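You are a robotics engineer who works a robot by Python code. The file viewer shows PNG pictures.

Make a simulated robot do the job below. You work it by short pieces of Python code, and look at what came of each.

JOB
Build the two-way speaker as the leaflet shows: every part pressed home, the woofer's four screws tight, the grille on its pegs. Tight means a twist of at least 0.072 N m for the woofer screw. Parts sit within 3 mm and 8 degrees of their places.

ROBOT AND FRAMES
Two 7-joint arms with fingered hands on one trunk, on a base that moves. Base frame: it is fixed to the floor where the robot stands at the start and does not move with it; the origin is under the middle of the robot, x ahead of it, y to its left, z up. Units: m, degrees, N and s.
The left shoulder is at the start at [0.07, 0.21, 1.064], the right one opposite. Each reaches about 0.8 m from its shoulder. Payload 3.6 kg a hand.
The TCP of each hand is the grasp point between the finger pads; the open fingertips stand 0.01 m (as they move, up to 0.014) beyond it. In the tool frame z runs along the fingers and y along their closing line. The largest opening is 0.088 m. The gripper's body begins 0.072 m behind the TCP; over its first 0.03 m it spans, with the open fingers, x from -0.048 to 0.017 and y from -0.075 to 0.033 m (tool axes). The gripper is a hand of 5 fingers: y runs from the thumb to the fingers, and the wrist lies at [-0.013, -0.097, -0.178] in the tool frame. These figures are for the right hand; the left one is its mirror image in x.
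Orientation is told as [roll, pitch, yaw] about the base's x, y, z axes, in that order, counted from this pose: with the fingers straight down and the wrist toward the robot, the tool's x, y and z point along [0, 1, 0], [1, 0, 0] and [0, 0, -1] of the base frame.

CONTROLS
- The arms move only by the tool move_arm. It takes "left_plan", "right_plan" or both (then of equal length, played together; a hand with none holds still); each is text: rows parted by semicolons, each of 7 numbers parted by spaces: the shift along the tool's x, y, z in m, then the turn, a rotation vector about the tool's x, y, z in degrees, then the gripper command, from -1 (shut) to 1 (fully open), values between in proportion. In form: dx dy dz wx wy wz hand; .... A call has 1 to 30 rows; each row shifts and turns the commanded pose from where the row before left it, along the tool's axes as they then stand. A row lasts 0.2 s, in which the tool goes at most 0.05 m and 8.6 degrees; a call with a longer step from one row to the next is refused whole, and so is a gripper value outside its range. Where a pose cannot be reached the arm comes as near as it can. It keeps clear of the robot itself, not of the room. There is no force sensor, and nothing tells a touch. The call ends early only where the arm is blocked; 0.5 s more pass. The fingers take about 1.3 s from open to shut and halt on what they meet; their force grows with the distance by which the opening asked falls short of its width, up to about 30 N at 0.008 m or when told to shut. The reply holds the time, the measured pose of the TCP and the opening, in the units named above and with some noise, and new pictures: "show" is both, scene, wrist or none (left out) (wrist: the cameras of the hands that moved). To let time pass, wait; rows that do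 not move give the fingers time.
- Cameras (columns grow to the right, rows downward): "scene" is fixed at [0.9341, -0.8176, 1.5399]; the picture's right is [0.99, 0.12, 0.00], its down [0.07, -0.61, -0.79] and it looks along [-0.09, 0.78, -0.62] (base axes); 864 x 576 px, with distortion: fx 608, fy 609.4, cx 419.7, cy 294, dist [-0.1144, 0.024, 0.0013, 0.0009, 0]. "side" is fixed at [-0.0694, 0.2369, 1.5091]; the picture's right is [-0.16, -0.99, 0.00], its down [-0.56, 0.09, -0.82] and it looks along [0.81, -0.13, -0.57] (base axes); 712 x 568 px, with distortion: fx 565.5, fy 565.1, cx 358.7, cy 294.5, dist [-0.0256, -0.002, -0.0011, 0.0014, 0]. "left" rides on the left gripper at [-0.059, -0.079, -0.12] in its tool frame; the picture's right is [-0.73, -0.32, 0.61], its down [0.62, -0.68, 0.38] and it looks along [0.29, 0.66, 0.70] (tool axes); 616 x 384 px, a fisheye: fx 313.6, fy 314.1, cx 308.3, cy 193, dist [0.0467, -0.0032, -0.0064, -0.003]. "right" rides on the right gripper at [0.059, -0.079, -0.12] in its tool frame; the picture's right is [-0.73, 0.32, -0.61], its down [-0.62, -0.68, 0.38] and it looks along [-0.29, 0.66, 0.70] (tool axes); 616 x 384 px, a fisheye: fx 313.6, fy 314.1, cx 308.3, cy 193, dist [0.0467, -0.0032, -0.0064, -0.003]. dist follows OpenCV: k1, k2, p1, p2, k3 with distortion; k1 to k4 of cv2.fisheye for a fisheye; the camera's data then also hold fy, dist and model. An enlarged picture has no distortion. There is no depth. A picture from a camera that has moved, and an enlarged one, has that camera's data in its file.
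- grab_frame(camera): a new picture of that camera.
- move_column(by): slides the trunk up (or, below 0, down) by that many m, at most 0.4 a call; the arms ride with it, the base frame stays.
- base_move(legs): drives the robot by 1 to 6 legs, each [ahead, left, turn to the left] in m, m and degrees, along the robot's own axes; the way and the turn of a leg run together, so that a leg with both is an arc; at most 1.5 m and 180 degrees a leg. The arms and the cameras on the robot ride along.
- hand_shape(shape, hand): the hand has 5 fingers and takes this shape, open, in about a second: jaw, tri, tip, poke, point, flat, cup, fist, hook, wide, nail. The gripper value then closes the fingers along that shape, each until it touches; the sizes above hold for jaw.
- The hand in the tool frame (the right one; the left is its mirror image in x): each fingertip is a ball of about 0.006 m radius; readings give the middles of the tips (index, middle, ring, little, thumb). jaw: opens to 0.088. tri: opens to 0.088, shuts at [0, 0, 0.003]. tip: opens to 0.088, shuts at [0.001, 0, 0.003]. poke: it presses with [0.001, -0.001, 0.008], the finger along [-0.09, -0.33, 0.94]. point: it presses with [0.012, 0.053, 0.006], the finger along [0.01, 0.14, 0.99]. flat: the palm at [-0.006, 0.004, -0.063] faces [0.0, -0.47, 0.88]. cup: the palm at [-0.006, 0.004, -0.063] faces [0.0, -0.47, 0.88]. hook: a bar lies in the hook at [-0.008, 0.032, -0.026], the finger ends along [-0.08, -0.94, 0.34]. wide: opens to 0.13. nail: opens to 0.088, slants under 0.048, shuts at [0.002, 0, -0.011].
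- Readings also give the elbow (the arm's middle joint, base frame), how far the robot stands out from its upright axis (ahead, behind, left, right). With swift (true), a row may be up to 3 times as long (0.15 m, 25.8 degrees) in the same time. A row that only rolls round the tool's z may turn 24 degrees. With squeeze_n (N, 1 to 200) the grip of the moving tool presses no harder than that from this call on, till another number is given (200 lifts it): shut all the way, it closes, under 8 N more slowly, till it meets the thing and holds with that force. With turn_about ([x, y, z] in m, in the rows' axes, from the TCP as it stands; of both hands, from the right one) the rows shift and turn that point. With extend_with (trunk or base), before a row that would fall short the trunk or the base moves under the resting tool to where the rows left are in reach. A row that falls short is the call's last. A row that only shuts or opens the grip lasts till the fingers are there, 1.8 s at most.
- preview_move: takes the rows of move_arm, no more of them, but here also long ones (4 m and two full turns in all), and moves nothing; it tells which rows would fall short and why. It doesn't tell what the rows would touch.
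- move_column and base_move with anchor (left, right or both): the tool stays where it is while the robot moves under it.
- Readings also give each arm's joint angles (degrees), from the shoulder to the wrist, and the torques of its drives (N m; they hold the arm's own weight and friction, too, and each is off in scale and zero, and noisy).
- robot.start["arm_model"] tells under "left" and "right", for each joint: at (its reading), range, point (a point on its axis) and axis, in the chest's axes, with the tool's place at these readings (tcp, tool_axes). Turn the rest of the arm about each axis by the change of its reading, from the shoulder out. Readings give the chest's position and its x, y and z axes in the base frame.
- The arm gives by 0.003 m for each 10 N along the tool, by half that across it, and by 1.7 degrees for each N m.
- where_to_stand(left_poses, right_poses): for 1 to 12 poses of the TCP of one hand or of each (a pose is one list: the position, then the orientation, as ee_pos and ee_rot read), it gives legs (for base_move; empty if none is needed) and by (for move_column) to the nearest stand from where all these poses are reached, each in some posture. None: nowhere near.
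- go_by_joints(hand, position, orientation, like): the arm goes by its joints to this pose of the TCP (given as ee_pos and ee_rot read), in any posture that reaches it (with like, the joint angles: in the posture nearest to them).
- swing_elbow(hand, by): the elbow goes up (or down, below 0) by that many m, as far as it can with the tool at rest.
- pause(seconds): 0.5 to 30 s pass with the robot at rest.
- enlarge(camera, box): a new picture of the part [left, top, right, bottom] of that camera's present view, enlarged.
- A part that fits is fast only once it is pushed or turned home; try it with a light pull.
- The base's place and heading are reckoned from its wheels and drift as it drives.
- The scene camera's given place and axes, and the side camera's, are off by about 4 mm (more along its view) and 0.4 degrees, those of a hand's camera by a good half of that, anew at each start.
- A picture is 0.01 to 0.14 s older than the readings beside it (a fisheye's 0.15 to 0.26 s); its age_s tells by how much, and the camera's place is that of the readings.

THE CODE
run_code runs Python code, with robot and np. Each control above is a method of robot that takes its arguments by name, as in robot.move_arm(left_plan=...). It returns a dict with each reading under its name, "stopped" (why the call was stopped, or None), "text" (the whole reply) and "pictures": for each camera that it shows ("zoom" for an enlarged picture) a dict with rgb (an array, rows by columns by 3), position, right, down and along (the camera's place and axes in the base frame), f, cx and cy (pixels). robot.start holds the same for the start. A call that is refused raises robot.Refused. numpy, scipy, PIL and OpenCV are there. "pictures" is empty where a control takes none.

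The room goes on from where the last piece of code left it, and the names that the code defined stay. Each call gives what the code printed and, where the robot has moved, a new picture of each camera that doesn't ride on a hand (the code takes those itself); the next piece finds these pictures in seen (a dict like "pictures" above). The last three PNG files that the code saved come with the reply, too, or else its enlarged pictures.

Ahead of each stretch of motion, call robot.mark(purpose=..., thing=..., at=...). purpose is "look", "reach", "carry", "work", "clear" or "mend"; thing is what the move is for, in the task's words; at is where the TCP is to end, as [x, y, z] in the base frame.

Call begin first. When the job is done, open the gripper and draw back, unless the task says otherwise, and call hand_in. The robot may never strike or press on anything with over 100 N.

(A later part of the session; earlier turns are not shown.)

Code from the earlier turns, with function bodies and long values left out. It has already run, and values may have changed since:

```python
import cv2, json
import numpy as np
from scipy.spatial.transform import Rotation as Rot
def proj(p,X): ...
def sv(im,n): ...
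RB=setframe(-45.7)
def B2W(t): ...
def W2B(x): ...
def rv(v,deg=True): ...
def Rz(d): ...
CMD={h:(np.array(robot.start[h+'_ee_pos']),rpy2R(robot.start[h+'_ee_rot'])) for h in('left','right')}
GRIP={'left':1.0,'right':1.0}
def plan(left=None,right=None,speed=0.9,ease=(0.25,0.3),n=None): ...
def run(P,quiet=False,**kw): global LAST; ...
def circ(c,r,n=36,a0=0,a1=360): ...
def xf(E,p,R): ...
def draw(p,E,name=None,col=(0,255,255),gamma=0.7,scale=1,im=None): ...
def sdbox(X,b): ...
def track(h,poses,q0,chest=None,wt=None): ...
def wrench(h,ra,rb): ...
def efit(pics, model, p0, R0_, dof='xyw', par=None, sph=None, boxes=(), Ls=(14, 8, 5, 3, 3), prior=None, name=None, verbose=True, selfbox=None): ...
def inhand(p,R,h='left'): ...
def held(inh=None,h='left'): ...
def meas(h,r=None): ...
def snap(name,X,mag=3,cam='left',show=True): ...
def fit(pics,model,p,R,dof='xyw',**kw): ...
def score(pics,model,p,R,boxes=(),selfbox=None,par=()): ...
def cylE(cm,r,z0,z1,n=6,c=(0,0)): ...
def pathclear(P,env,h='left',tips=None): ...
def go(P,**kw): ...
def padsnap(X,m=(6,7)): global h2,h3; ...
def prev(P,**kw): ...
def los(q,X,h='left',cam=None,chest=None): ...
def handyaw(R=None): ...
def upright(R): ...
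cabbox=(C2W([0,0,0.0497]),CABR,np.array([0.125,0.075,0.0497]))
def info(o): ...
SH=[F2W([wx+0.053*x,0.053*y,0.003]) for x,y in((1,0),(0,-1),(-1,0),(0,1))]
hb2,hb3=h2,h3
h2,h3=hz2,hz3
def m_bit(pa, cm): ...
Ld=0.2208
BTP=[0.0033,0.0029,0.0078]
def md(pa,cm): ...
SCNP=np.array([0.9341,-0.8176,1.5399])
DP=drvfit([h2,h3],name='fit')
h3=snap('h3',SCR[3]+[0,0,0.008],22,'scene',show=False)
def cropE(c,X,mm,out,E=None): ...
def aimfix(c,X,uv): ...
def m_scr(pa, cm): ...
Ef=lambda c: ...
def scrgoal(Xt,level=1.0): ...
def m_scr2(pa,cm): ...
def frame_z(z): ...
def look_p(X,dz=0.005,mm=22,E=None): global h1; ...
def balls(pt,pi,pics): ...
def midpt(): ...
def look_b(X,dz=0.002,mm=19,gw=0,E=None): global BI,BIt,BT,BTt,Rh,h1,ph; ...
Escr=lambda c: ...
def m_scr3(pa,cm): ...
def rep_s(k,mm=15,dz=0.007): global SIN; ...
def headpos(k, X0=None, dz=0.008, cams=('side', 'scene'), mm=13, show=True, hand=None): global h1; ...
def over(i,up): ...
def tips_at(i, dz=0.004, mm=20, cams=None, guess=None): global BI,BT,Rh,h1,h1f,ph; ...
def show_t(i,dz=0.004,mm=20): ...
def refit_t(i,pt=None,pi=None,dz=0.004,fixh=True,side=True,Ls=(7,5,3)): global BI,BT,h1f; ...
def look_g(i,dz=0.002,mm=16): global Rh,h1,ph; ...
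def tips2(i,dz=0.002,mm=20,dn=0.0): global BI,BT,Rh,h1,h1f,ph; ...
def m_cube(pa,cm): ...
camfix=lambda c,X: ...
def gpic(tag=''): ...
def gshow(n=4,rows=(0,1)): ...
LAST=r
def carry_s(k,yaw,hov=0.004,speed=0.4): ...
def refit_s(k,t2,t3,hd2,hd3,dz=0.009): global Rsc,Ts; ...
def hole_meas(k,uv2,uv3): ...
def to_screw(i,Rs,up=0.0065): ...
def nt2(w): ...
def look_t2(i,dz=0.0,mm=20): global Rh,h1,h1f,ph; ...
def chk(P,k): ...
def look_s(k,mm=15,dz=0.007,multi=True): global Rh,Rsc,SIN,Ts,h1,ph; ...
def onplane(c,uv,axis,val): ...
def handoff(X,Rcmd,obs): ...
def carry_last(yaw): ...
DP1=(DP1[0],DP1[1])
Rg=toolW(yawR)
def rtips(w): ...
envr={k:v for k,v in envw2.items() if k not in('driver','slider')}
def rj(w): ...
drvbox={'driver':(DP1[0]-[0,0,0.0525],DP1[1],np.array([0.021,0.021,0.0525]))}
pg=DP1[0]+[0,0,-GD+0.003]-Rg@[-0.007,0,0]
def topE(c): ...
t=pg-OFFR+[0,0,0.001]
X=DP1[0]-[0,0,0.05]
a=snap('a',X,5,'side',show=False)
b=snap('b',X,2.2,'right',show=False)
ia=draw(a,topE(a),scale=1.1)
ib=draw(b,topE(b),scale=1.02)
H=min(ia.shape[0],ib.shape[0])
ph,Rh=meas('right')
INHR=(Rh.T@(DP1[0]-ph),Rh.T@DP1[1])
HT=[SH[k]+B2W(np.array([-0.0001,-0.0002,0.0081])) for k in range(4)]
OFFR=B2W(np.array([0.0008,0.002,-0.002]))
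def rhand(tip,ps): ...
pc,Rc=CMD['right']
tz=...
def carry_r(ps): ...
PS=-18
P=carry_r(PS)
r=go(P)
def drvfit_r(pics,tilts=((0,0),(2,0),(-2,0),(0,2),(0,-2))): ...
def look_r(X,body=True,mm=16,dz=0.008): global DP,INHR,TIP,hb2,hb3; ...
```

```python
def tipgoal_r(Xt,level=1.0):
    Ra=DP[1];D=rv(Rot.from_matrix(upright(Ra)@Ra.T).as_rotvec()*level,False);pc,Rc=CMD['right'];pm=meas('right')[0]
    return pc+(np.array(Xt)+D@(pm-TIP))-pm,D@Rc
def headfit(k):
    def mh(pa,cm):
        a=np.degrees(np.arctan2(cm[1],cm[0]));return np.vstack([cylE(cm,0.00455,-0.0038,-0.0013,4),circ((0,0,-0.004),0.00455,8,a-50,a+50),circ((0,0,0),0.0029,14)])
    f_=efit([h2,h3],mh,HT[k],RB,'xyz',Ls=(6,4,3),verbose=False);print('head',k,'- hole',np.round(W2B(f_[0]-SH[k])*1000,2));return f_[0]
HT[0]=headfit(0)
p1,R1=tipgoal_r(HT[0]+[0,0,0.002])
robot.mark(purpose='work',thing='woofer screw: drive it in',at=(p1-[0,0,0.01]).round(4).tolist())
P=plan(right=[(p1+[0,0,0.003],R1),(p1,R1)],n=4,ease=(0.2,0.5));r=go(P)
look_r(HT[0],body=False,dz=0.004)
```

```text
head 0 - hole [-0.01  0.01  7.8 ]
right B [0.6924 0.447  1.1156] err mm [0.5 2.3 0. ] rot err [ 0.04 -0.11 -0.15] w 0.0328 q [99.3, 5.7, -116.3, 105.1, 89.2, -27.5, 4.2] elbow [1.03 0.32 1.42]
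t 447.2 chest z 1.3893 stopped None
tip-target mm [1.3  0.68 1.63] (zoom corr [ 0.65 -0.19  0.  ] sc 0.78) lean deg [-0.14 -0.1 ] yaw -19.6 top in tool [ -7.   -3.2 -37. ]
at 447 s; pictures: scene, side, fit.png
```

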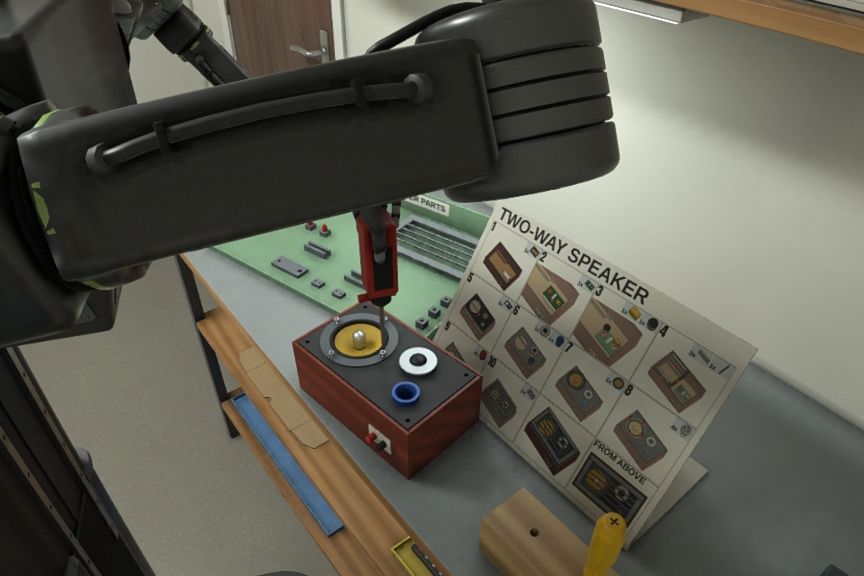

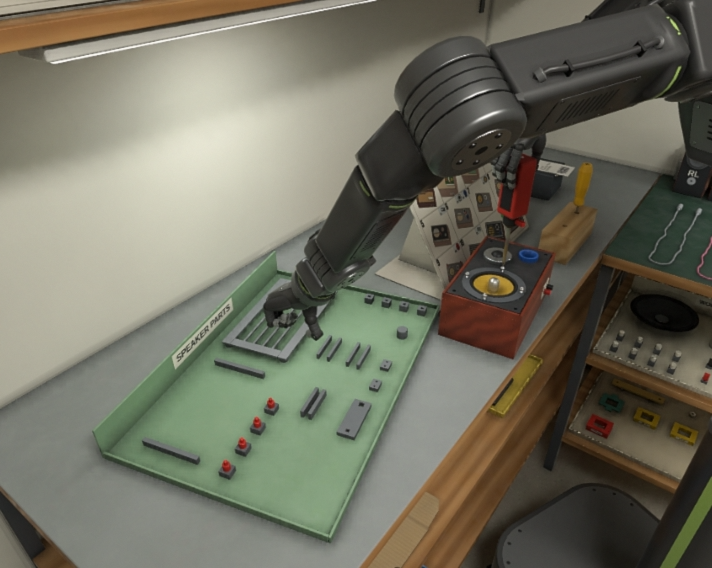

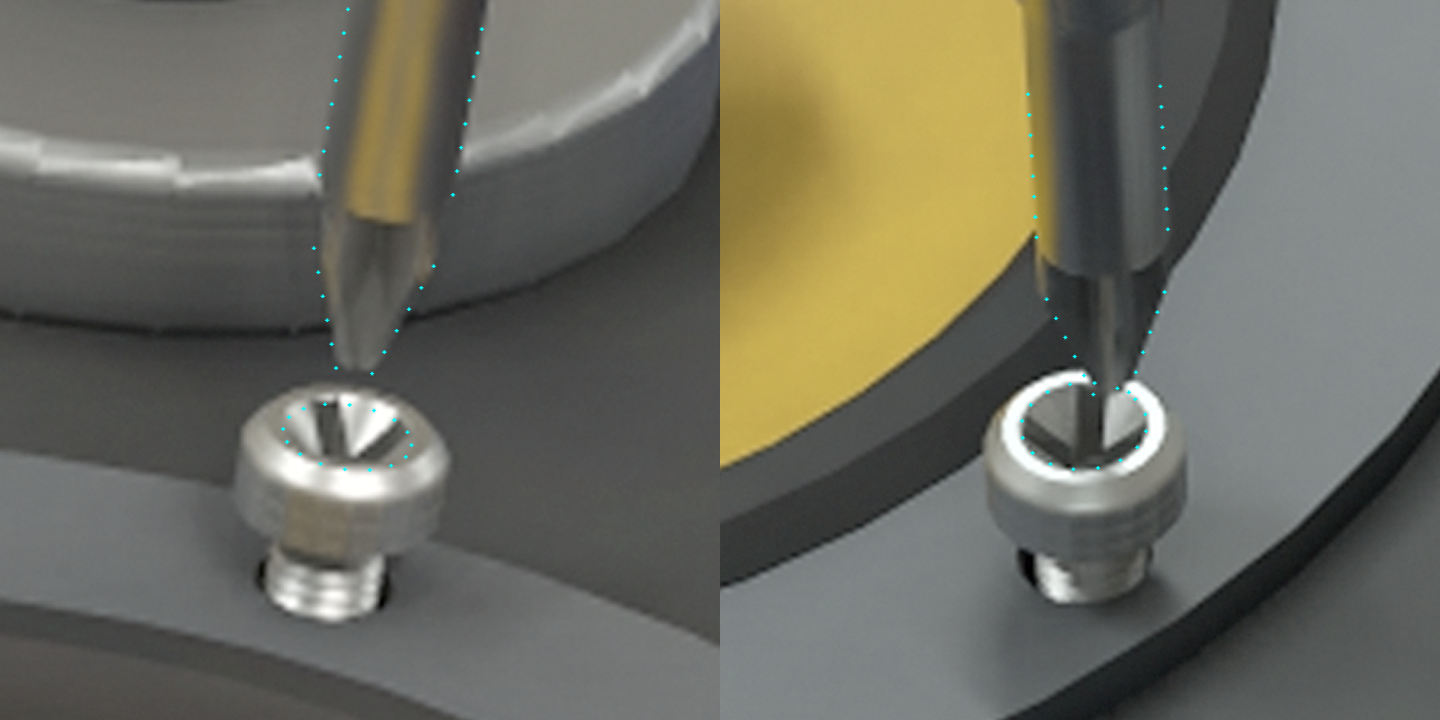

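```python
pc,Rc=CMD['right'];d=HT[0]-TIP;d[2]=0
r0=LAST
P={'right':[(pc+d*a+[0,0,-z*0.001],Rc,-1.0) for a,z in((0.6,0.5),(1,2),(1,4),(1,5.5),(1,7),(1,8))]}
r=go(P)
SQ=[]
def spic(k,mm=11,dz=0.005):
    padsnap(SH[k]+[0,0,dz],(28,34));E0=np.array([SH[k]+[0,0,z*0.001]+RB@[0,0,0] for z in range(0,9,2)])
    SQ.append((cropE(h2,SH[k]+[0,0,dz],mm,480,None),cropE(h3,SH[k]+[0,0,dz],mm,480,None),LAST['time_s']))
def sshow(n=4): sv(np.vstack([np.hstack([g[k] for g in SQ[-n:]]) for k in(0,1)]),'fit.png');print([g[2] for g in SQ[-n:]])
spic(0);print('wrench',wrench('right',r0,r))
r=robot.pause(seconds=0.5);LAST=r;spic(0);sshow()
```

```text
right B [0.6908 0.4462 1.1117] err mm [0.2 2.2 4.1] rot err [ 0.24 -0.01 -0.13] w 0.0328 q [98.8, 5.4, -116.6, 104.9, 88.0, -27.1, 5.0] elbow [1.02 0.32 1.42]
t 448.7 chest z 1.3896 stopped None
wrench (array([-2.3718,  0.873 , -9.4979]), array([-0.1278, -0.3871, -0.1293]))
[448.7, 449.4]
at 449 s; pictures: scene, side, fit.png
```

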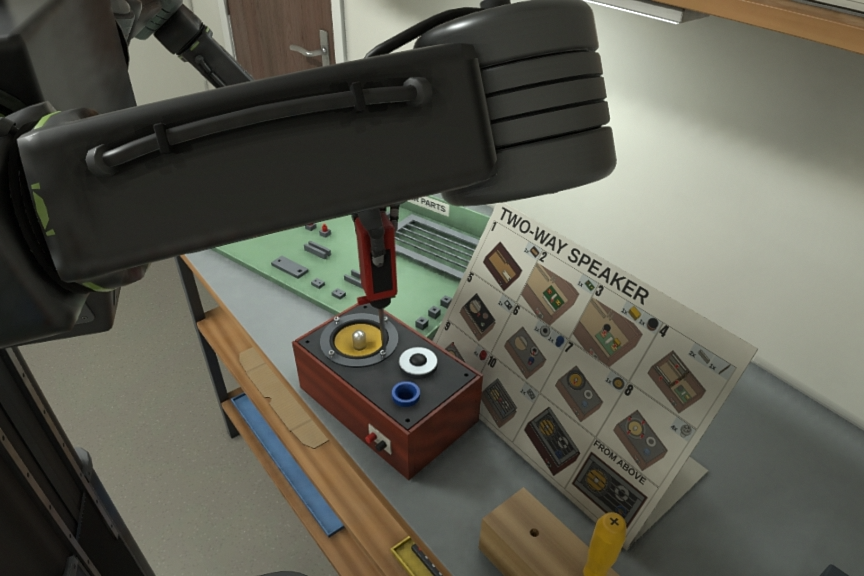

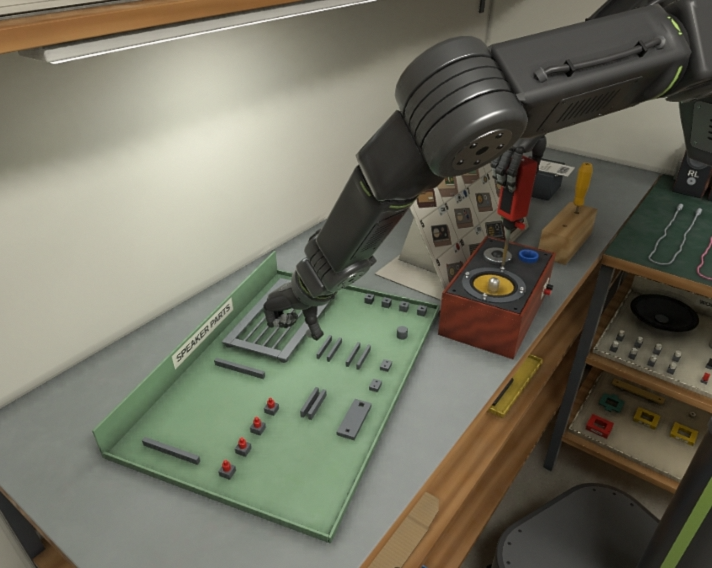

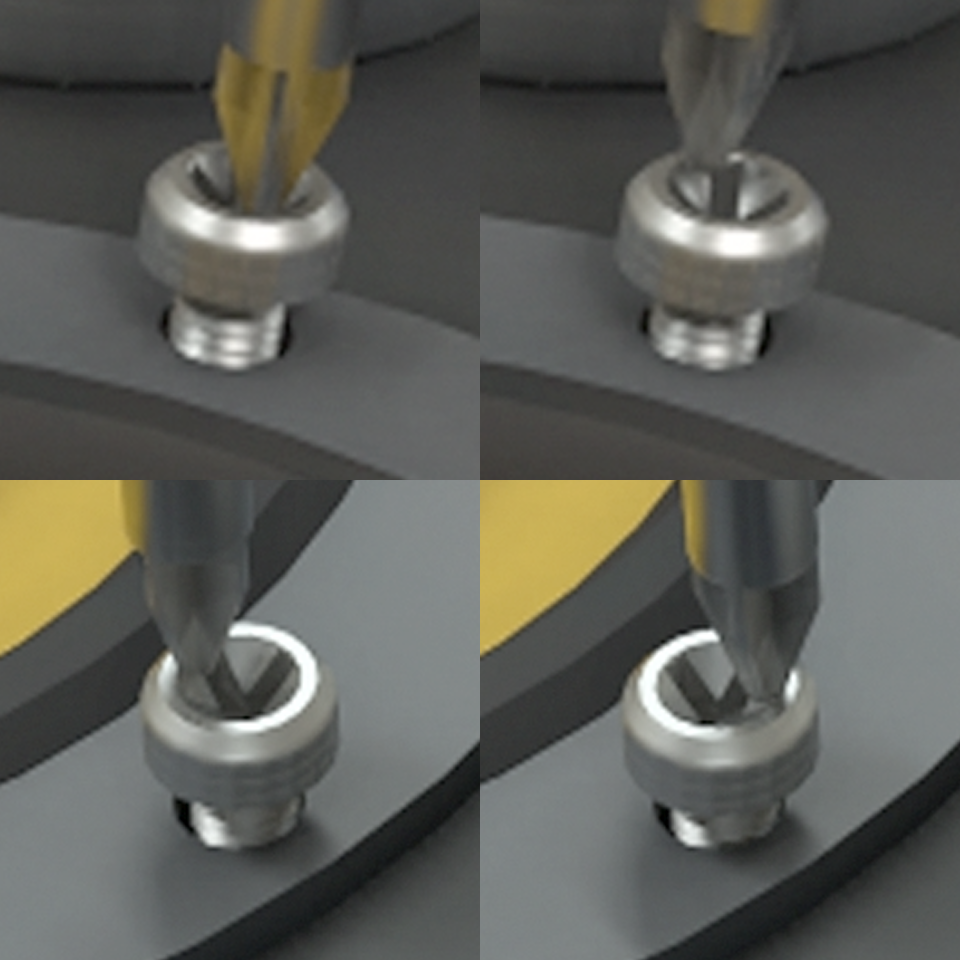

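```python
spic(0)
pc,Rc=CMD['right']
robot.mark(purpose='mend',thing='woofer screw (bit not seated in the recess)',at=(pc+[0,0,0.006]).round(4).tolist())
r=go({'right':[(pc+[0,0,0.004],Rc,-1.0),(pc+[0,0,0.0075],Rc,-1.0)]})
spic(0);sshow()
import shutil;shutil.copy('fit.png','seq.png')
look_r(HT[0],dz=0.004)
```

```text
right B [0.6911 0.4465 1.115 ] err mm [ 0.5  2.5 -0. ] rot err [ 0.09 -0.18 -0.14] w 0.0327 q [99.2, 5.6, -116.1, 105.1, 88.7, -27.7, 4.6] elbow [1.03 0.32 1.43]
t 453.5 chest z 1.3898 stopped None
[448.7, 449.4, 449.4, 453.5]
sc [0.81, 0.81, 0.74, 0.65, 0.61] tip-target mm [-1.12  0.23  1.67] (zoom corr [ 0.35 -0.07  0.  ] sc 0.72) lean deg [ 0.07 -0.05] yaw -19.9 top in tool [ -7.1  -2.9 -37.6]
at 453 s; pictures: scene, side, seq.png, body.png, fit.png
```

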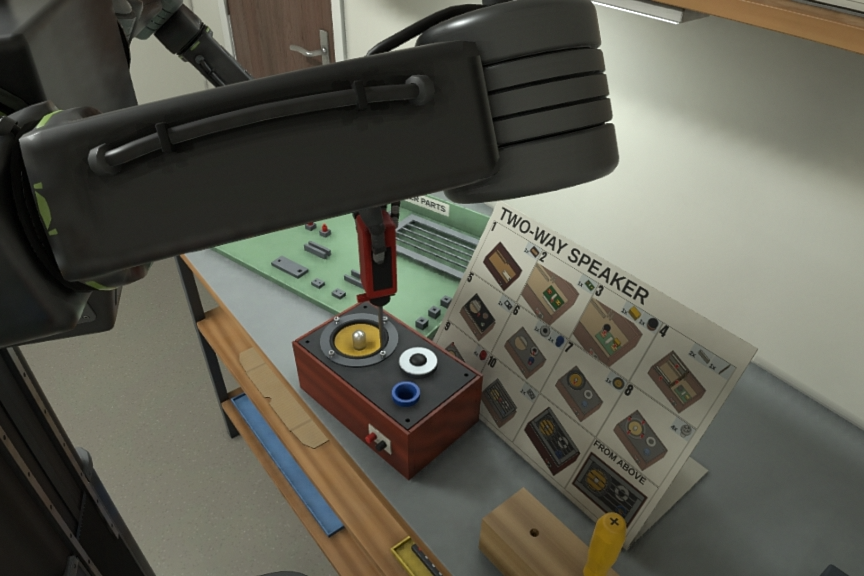

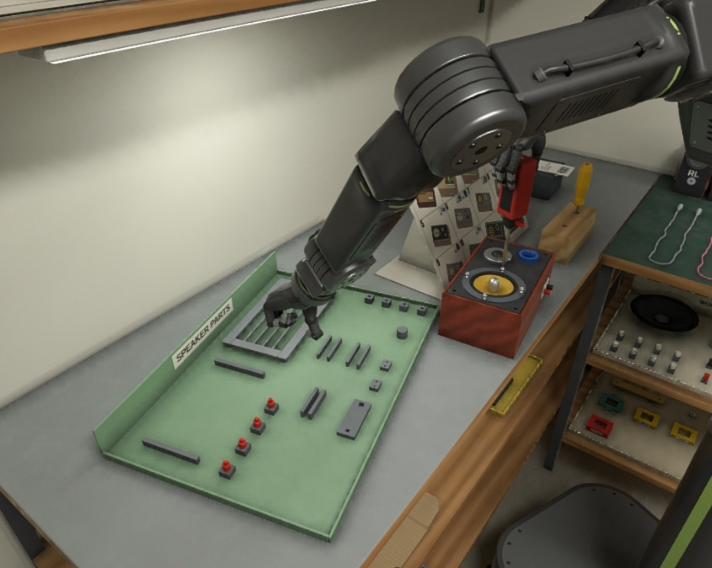

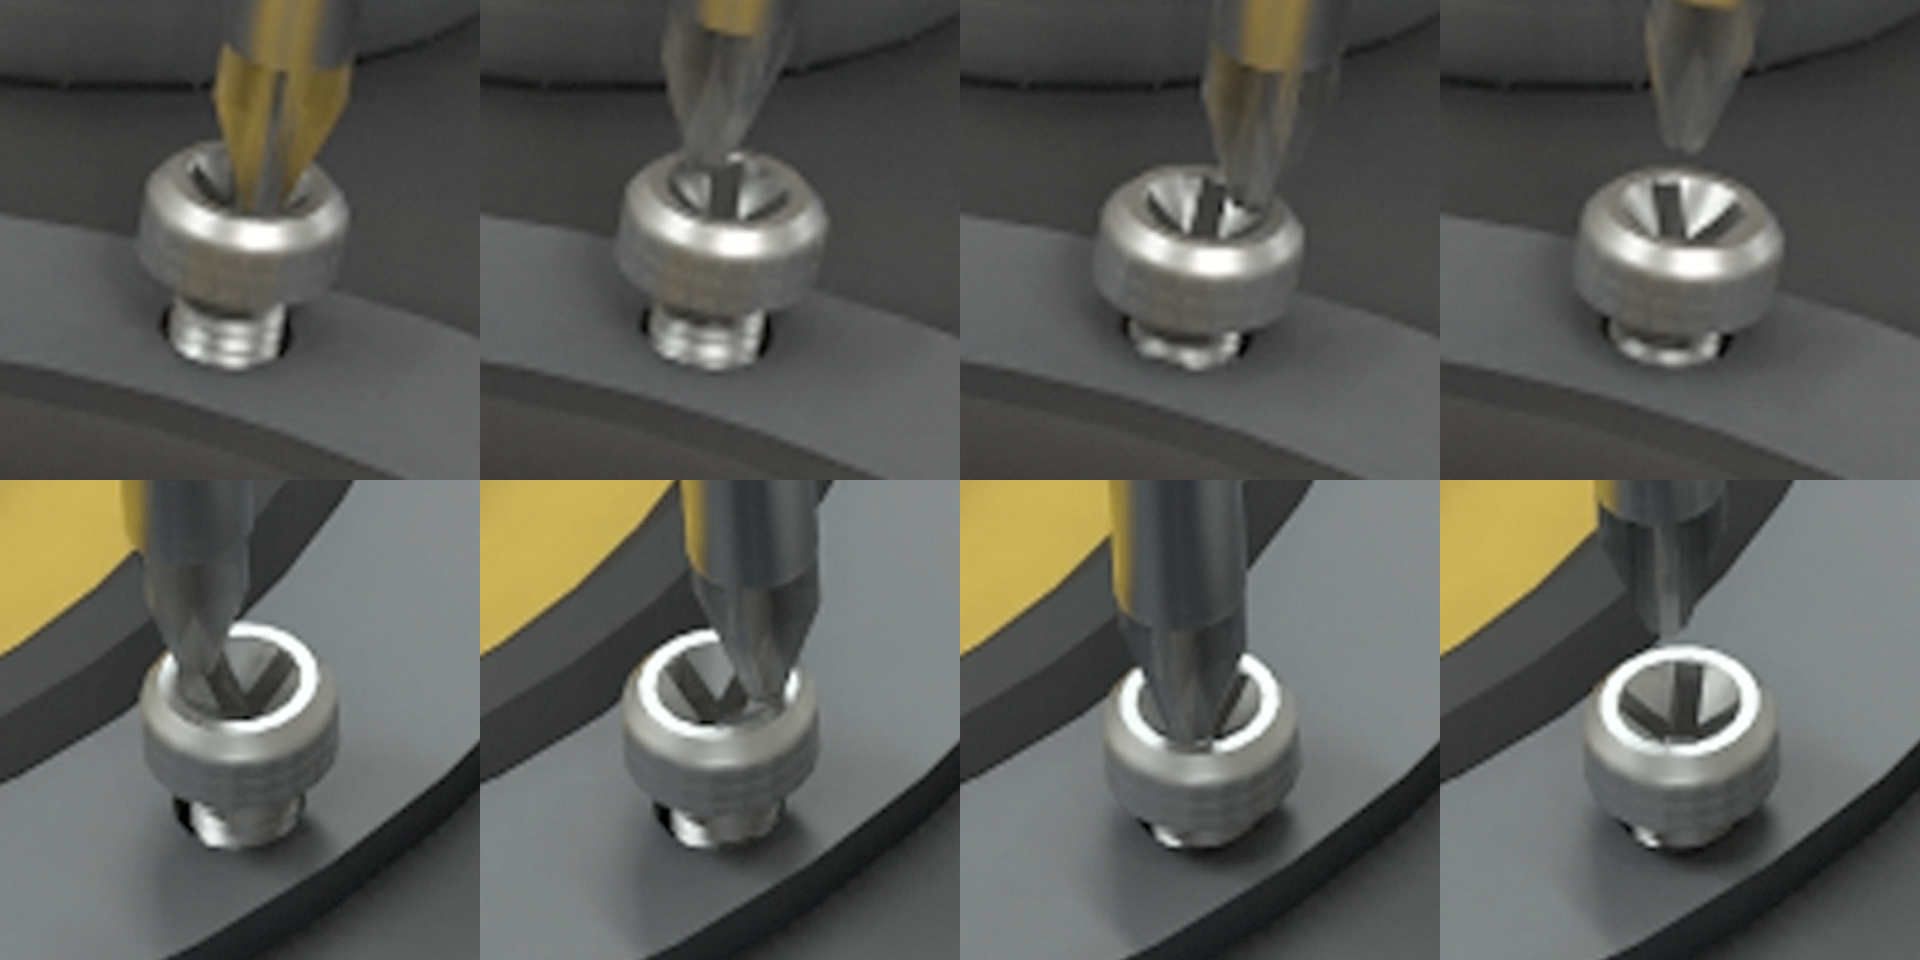

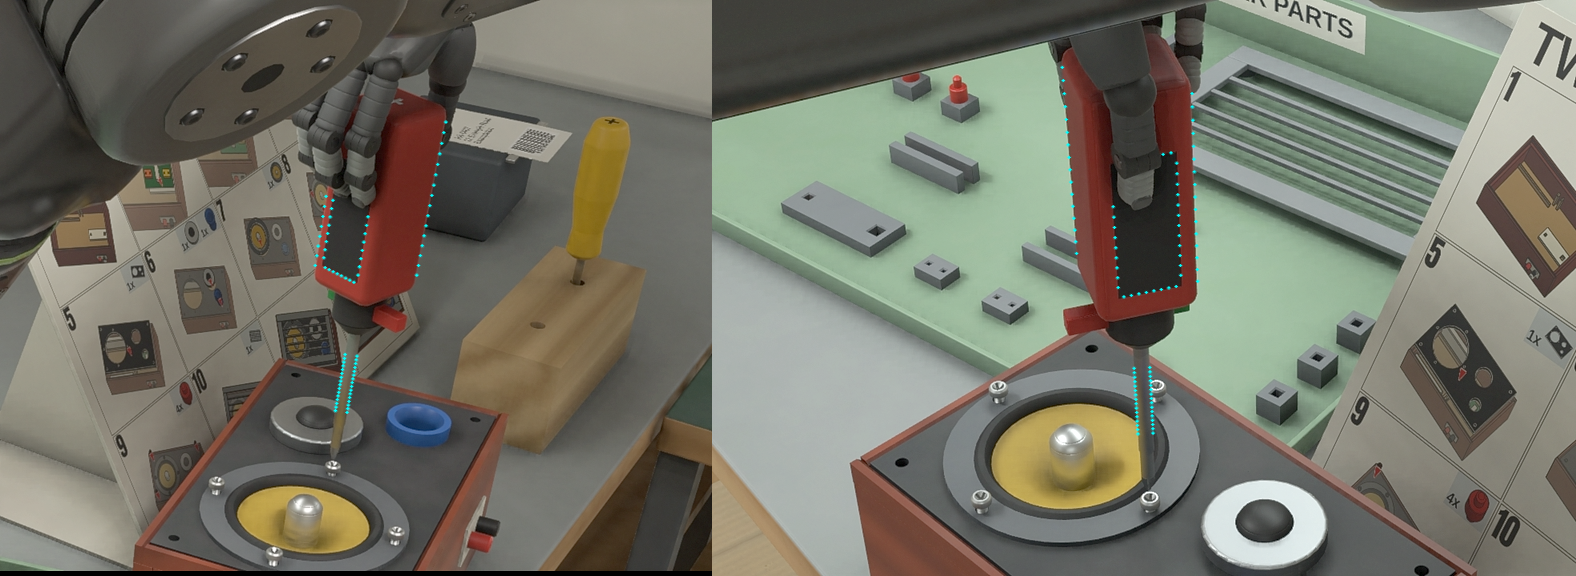

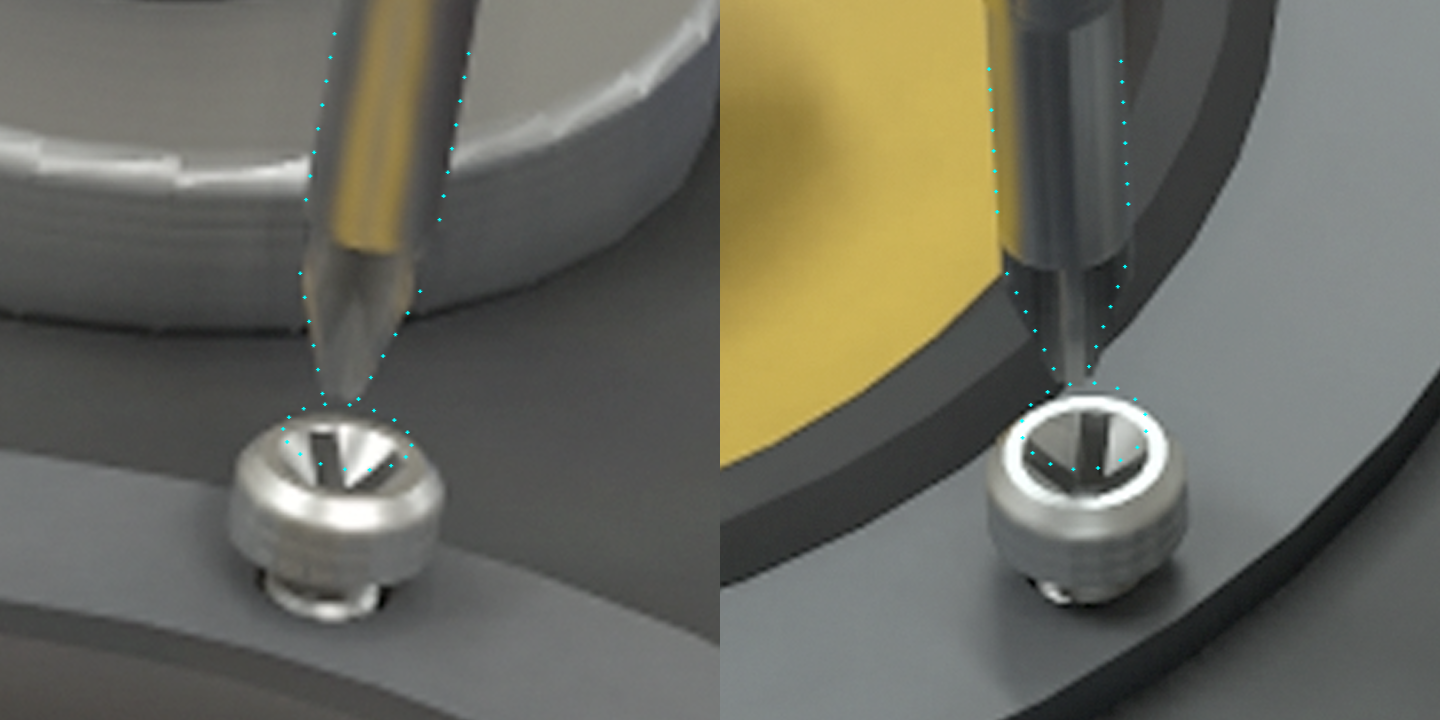

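```python
import inspect
print(BTP,Ld,OFFR,PS)
print([np.round(W2B(HT[k]-SH[k])*1000,2) for k in range(4)])
padsnap(SH[0]+[0,0,0.009],(28,34))
HT0old=HT[0].copy()
HT[0]=HT[0]-[0,0,0.0014]
HT[0]=headfit(0)
a=cropE(h2,SH[0]+[0,0,0.009],10,900,xf(circ((0,0,0),0.0028,16),HT[0],RB));b=cropE(h3,SH[0]+[0,0,0.009],10,900,xf(circ((0,0,0),0.0028,16),HT[0],RB))
sv(np.hstack([a,b]),'a.png')
look_r(HT[0])
```

```text
[0.0033, 0.0029, 0.0078] 0.2208 [ 0.002   0.0008 -0.002 ] -18
[array([-0.01,  0.01,  7.8 ]), array([-0.1, -0.2,  8.1]), array([-0.1, -0.2,  8.1]), array([-0.1, -0.2,  8.1])]
head 0 - hole [-0.02 -0.01  6.21]
sc [0.83, 0.83, 0.82, 0.82, 0.74] tip-target mm [-1.1   0.24  3.19] (zoom corr [ 0.3  -0.06  0.  ] sc 0.72) lean deg [ 0.05 -0.04] yaw -19.9 top in tool [ -7.1  -2.8 -37.5]
at 453 s; pictures: a.png, body.png, fit.png
```

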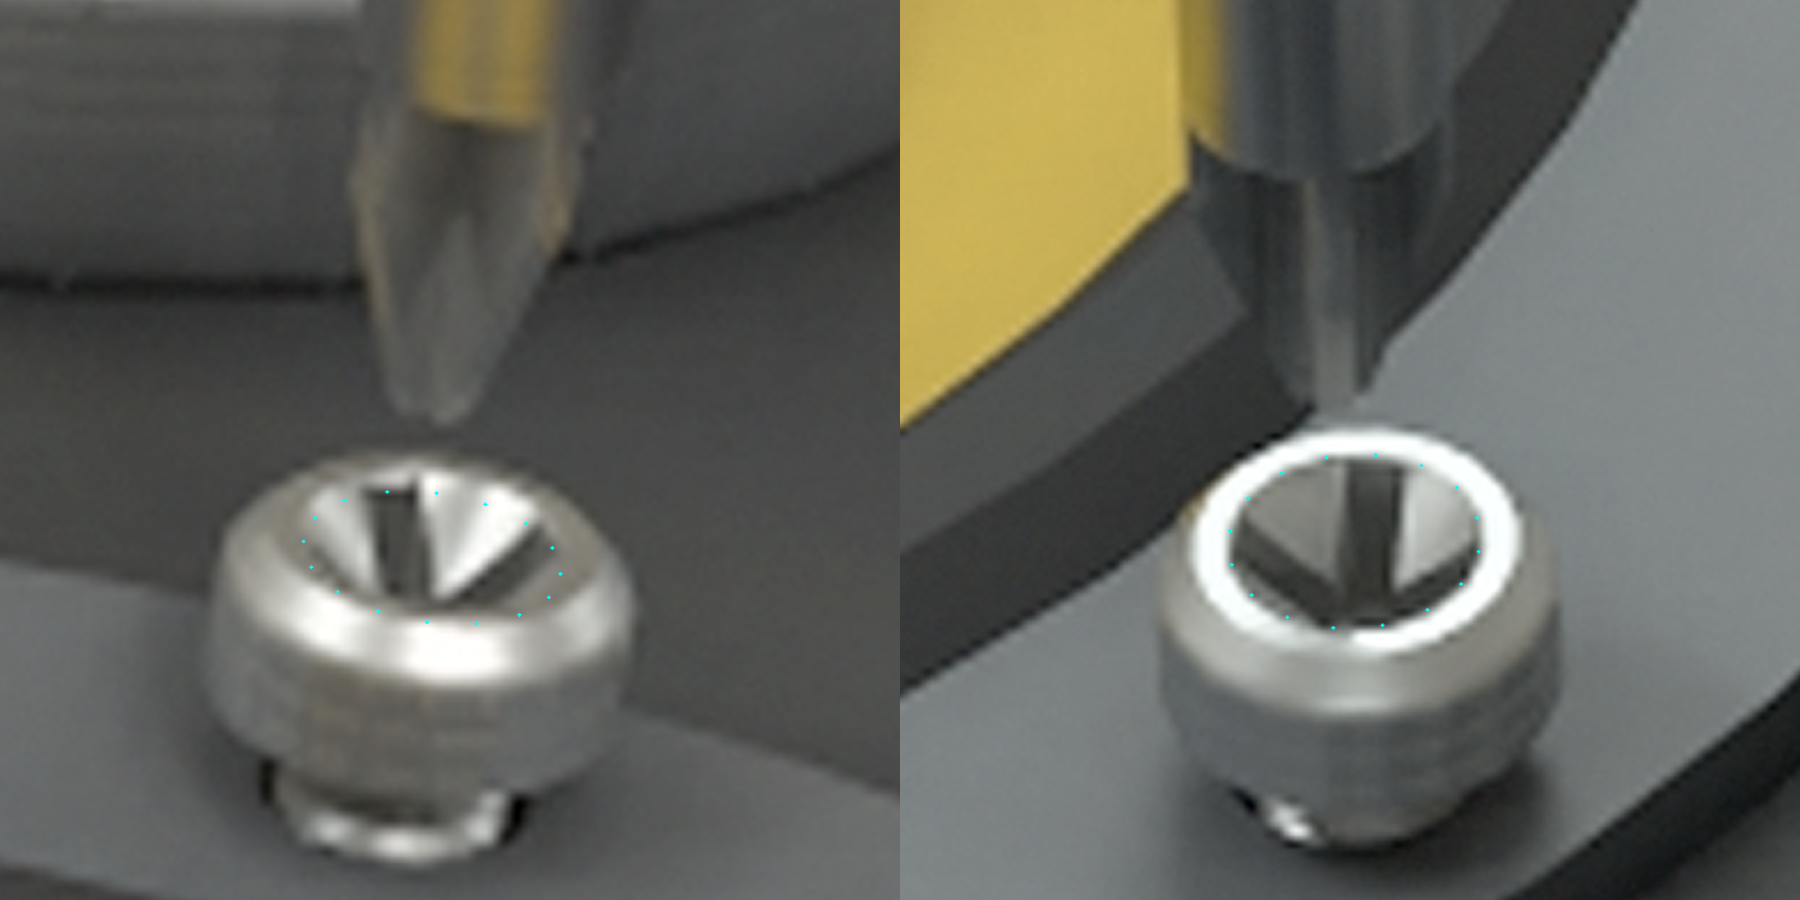

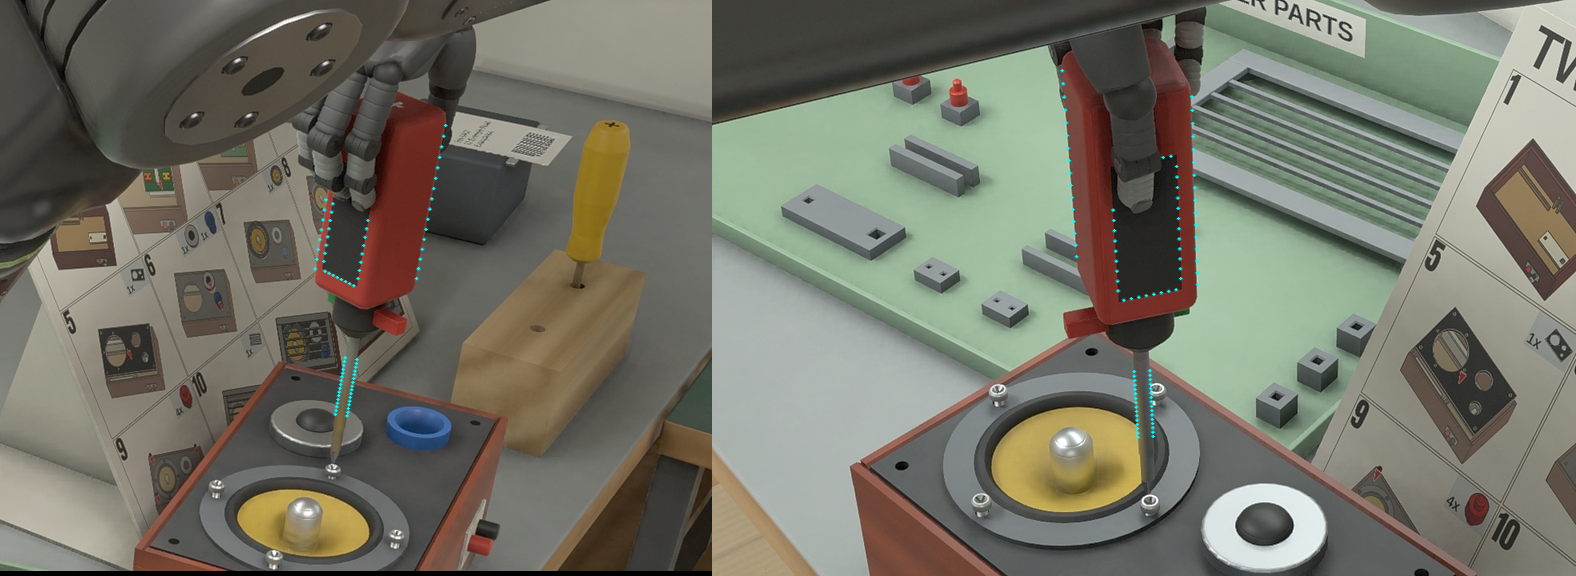

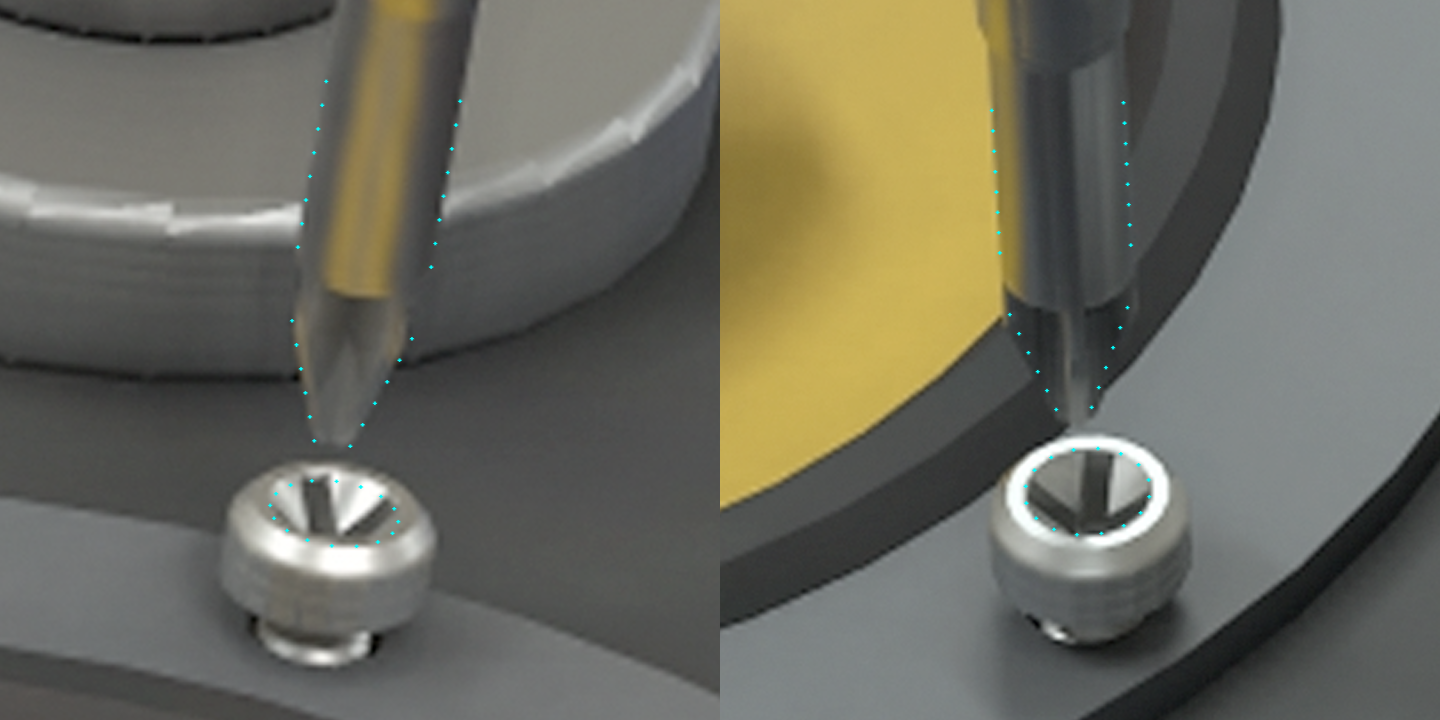

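```python
def topview(c,X,mm=5,out=500):
    # rectified view on the horizontal plane through X, in B axes (u right, v up)
    g=(np.arange(out)-out/2+0.5)*2*mm/out*0.001
    U,V=np.meshgrid(g,-g);P=X+np.stack([U,V,0*U],-1).reshape(-1,3)@RB.T
    uv=proj(c,P).reshape(out,out,2).astype(np.float32)
    im=np.clip(255*(c['rgb']/255.)**0.7,0,255).astype(np.uint8)
    return cv2.remap(im,uv[...,0],uv[...,1],cv2.INTER_CUBIC)
padsnap(SH[0]+[0,0,0.009],(28,34))
ims=[]
for c in(h2,h3):
    im=topview(c,HT[0],5,700)
    for a in range(0,360,10):
        r1=2.9 if a%30 else 2.75
        p0=(int(350+70*r1*np.cos(np.radians(a))),int(350-70*r1*np.sin(np.radians(a))));p1=(int(350+70*3.3*np.cos(np.radians(a))),int(350-70*3.3*np.sin(np.radians(a))))
        cv2.line(im,p0,p1,(255,0,0),1)
        if a%30==0: cv2.putText(im,str(a),(int(335+70*3.8*np.cos(np.radians(a))),int(355-70*3.8*np.sin(np.radians(a)))),0,0.5,(255,255,0),1)
    ims.append(im)
sv(np.hstack(ims),'a.png')
ims=[]
for c in(h2,h3):
    im=topview(c,TIP+[0,0,0.0078],5,700)
    for a in range(0,360,10):
        r1=2.9 if a%30 else 2.75
        p0=(int(350+70*r1*np.cos(np.radians(a))),int(350-70*r1*np.sin(np.radians(a))));p1=(int(350+70*3.3*np.cos(np.radians(a))),int(350-70*3.3*np.sin(np.radians(a))))
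        cv2.line(im,p0,p1,(255,0,0),1)
        if a%30==0: cv2.putText(im,str(a),(int(335+70*3.8*np.cos(np.radians(a))),int(355-70*3.8*np.sin(np.radians(a)))),0,0.5,(255,255,0),1)
    ims.append(im)
sv(np.hstack(ims),'b.png')
```

```text
at 453 s; pictures: a.png, b.png
```

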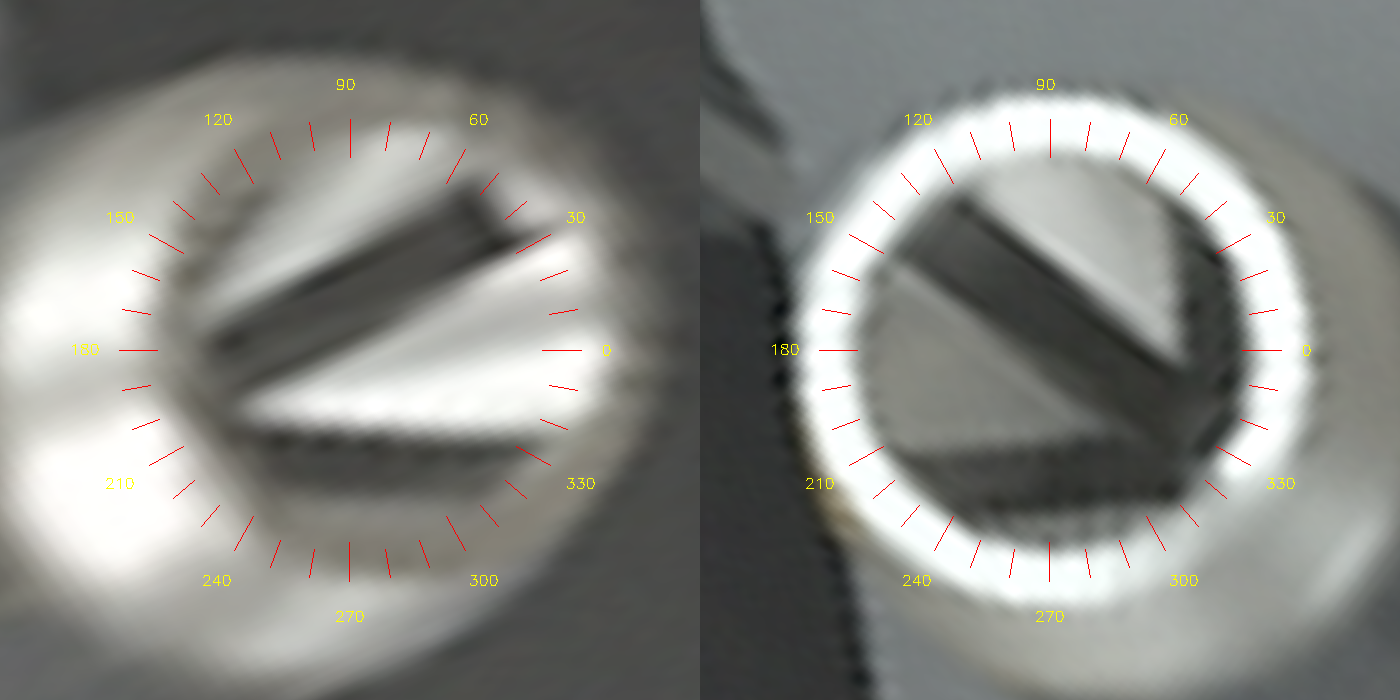

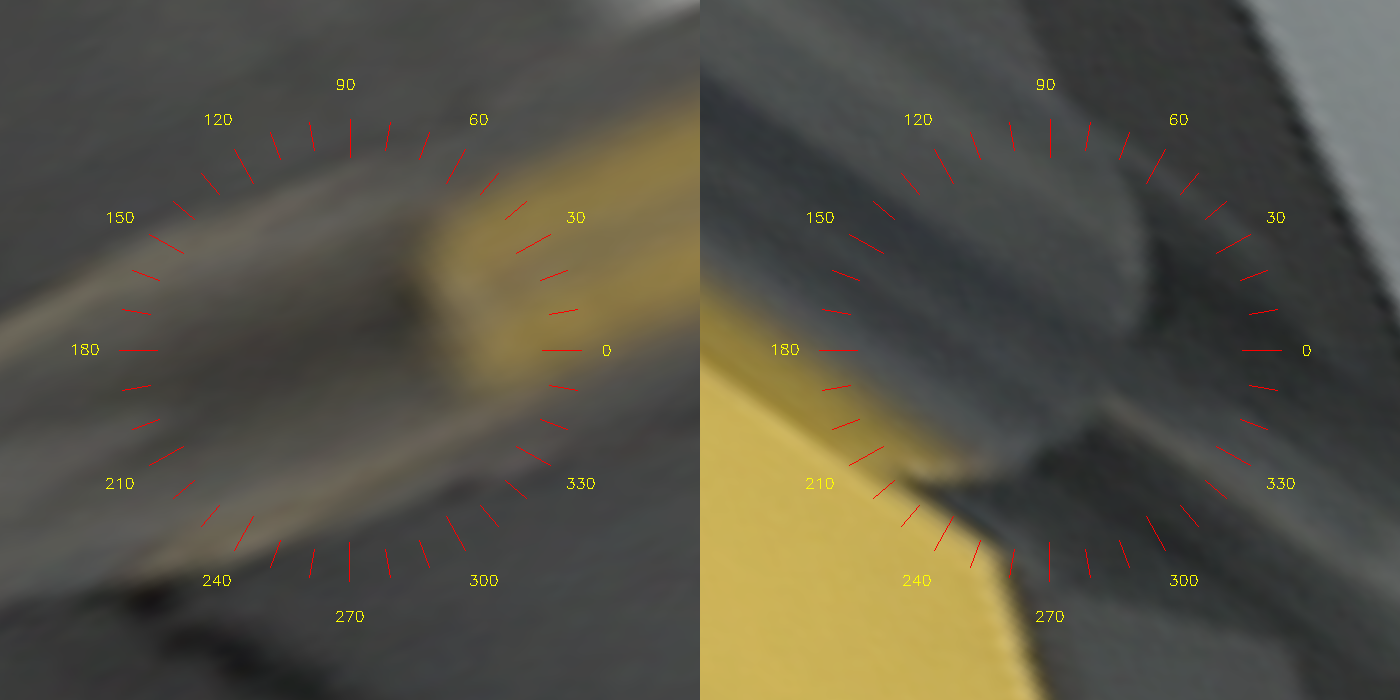

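```python
def tipgoal2(Xt,dyaw=0,level=1.0):
    Ra=DP[1];D=Rz(dyaw)@rv(Rot.from_matrix(upright(Ra)@Ra.T).as_rotvec()*level,False);pc,Rc=CMD['right'];pm=meas('right')[0]
    return pc+(np.array(Xt)+D@(pm-TIP))-pm,D@Rc
g=tipgoal2(HT[0]+[0,0,0.001],-17)
P=plan(right=[g],n=5)
print(np.round(W2B(g[0]-CMD['right'][0])*1000,1))
print(prev(P))
```

```text
[-0.5  1.3 -2.2]
every row is in reach
at 453 s; pictures: scene, side
```

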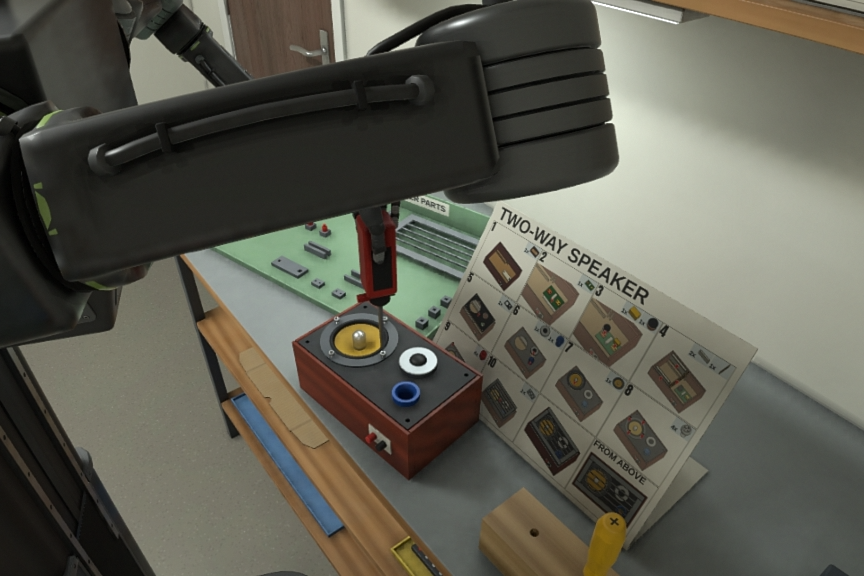

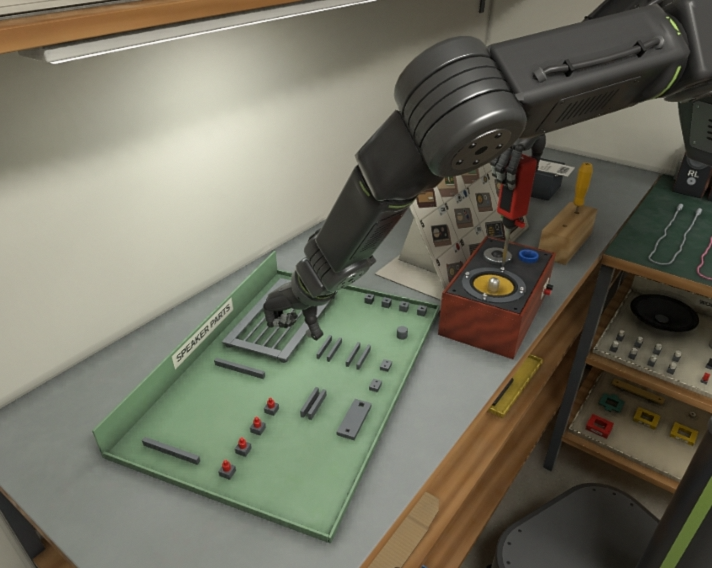

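```python
robot.mark(purpose='work',thing='woofer screw',at=[float(x) for x in g[0]])
go(P);PS=-37
print(LAST['right_joints'] if 'right_joints' in LAST else [k for k in LAST])
look_r(HT[0],mm=10,dz=0.003)
```

```text
right B [0.6915 0.4466 1.1132] err mm [1.4 1.3 0.3] rot err [ 0.06  0.07 -0.19] w 0.0327 q [94.9, 7.1, -112.3, 110.0, 62.2, -37.4, 40.2] elbow [1.04 0.32 1.4 ]
t 455.1 chest z 1.3902 stopped None
['stopped', 'text', 'time_s', 'left_ee_pos', 'left_ee_rot', 'left_width', 'left_shape', 'left_fingertips', 'left_joint angles', 'left_joint torques', 'left_elbow', 'right_ee_pos', 'right_ee_rot', 'right_width', 'right_shape', 'right_fingertips', 'right_joint angles', 'right_joint torques', 'right_elbow', "right joints allow a turn about the tool's z of", 'trunk travel left (down, up)', 'robot x, y, heading', 'stands out', 'chest position', 'chest axes', 'pictures', 'right_f']
sc [0.86, 0.86, 0.86, 0.72, 0.65] tip-target mm [-0.73 -0.34  1.19] (zoom corr [ 0.34 -0.1   0.  ] sc 0.75) lean deg [ 0.02 -0.07] yaw -36.4 top in tool [ -6.5  -1.  -37.4]
at 455 s; pictures: scene, side, body.png, fit.png
```

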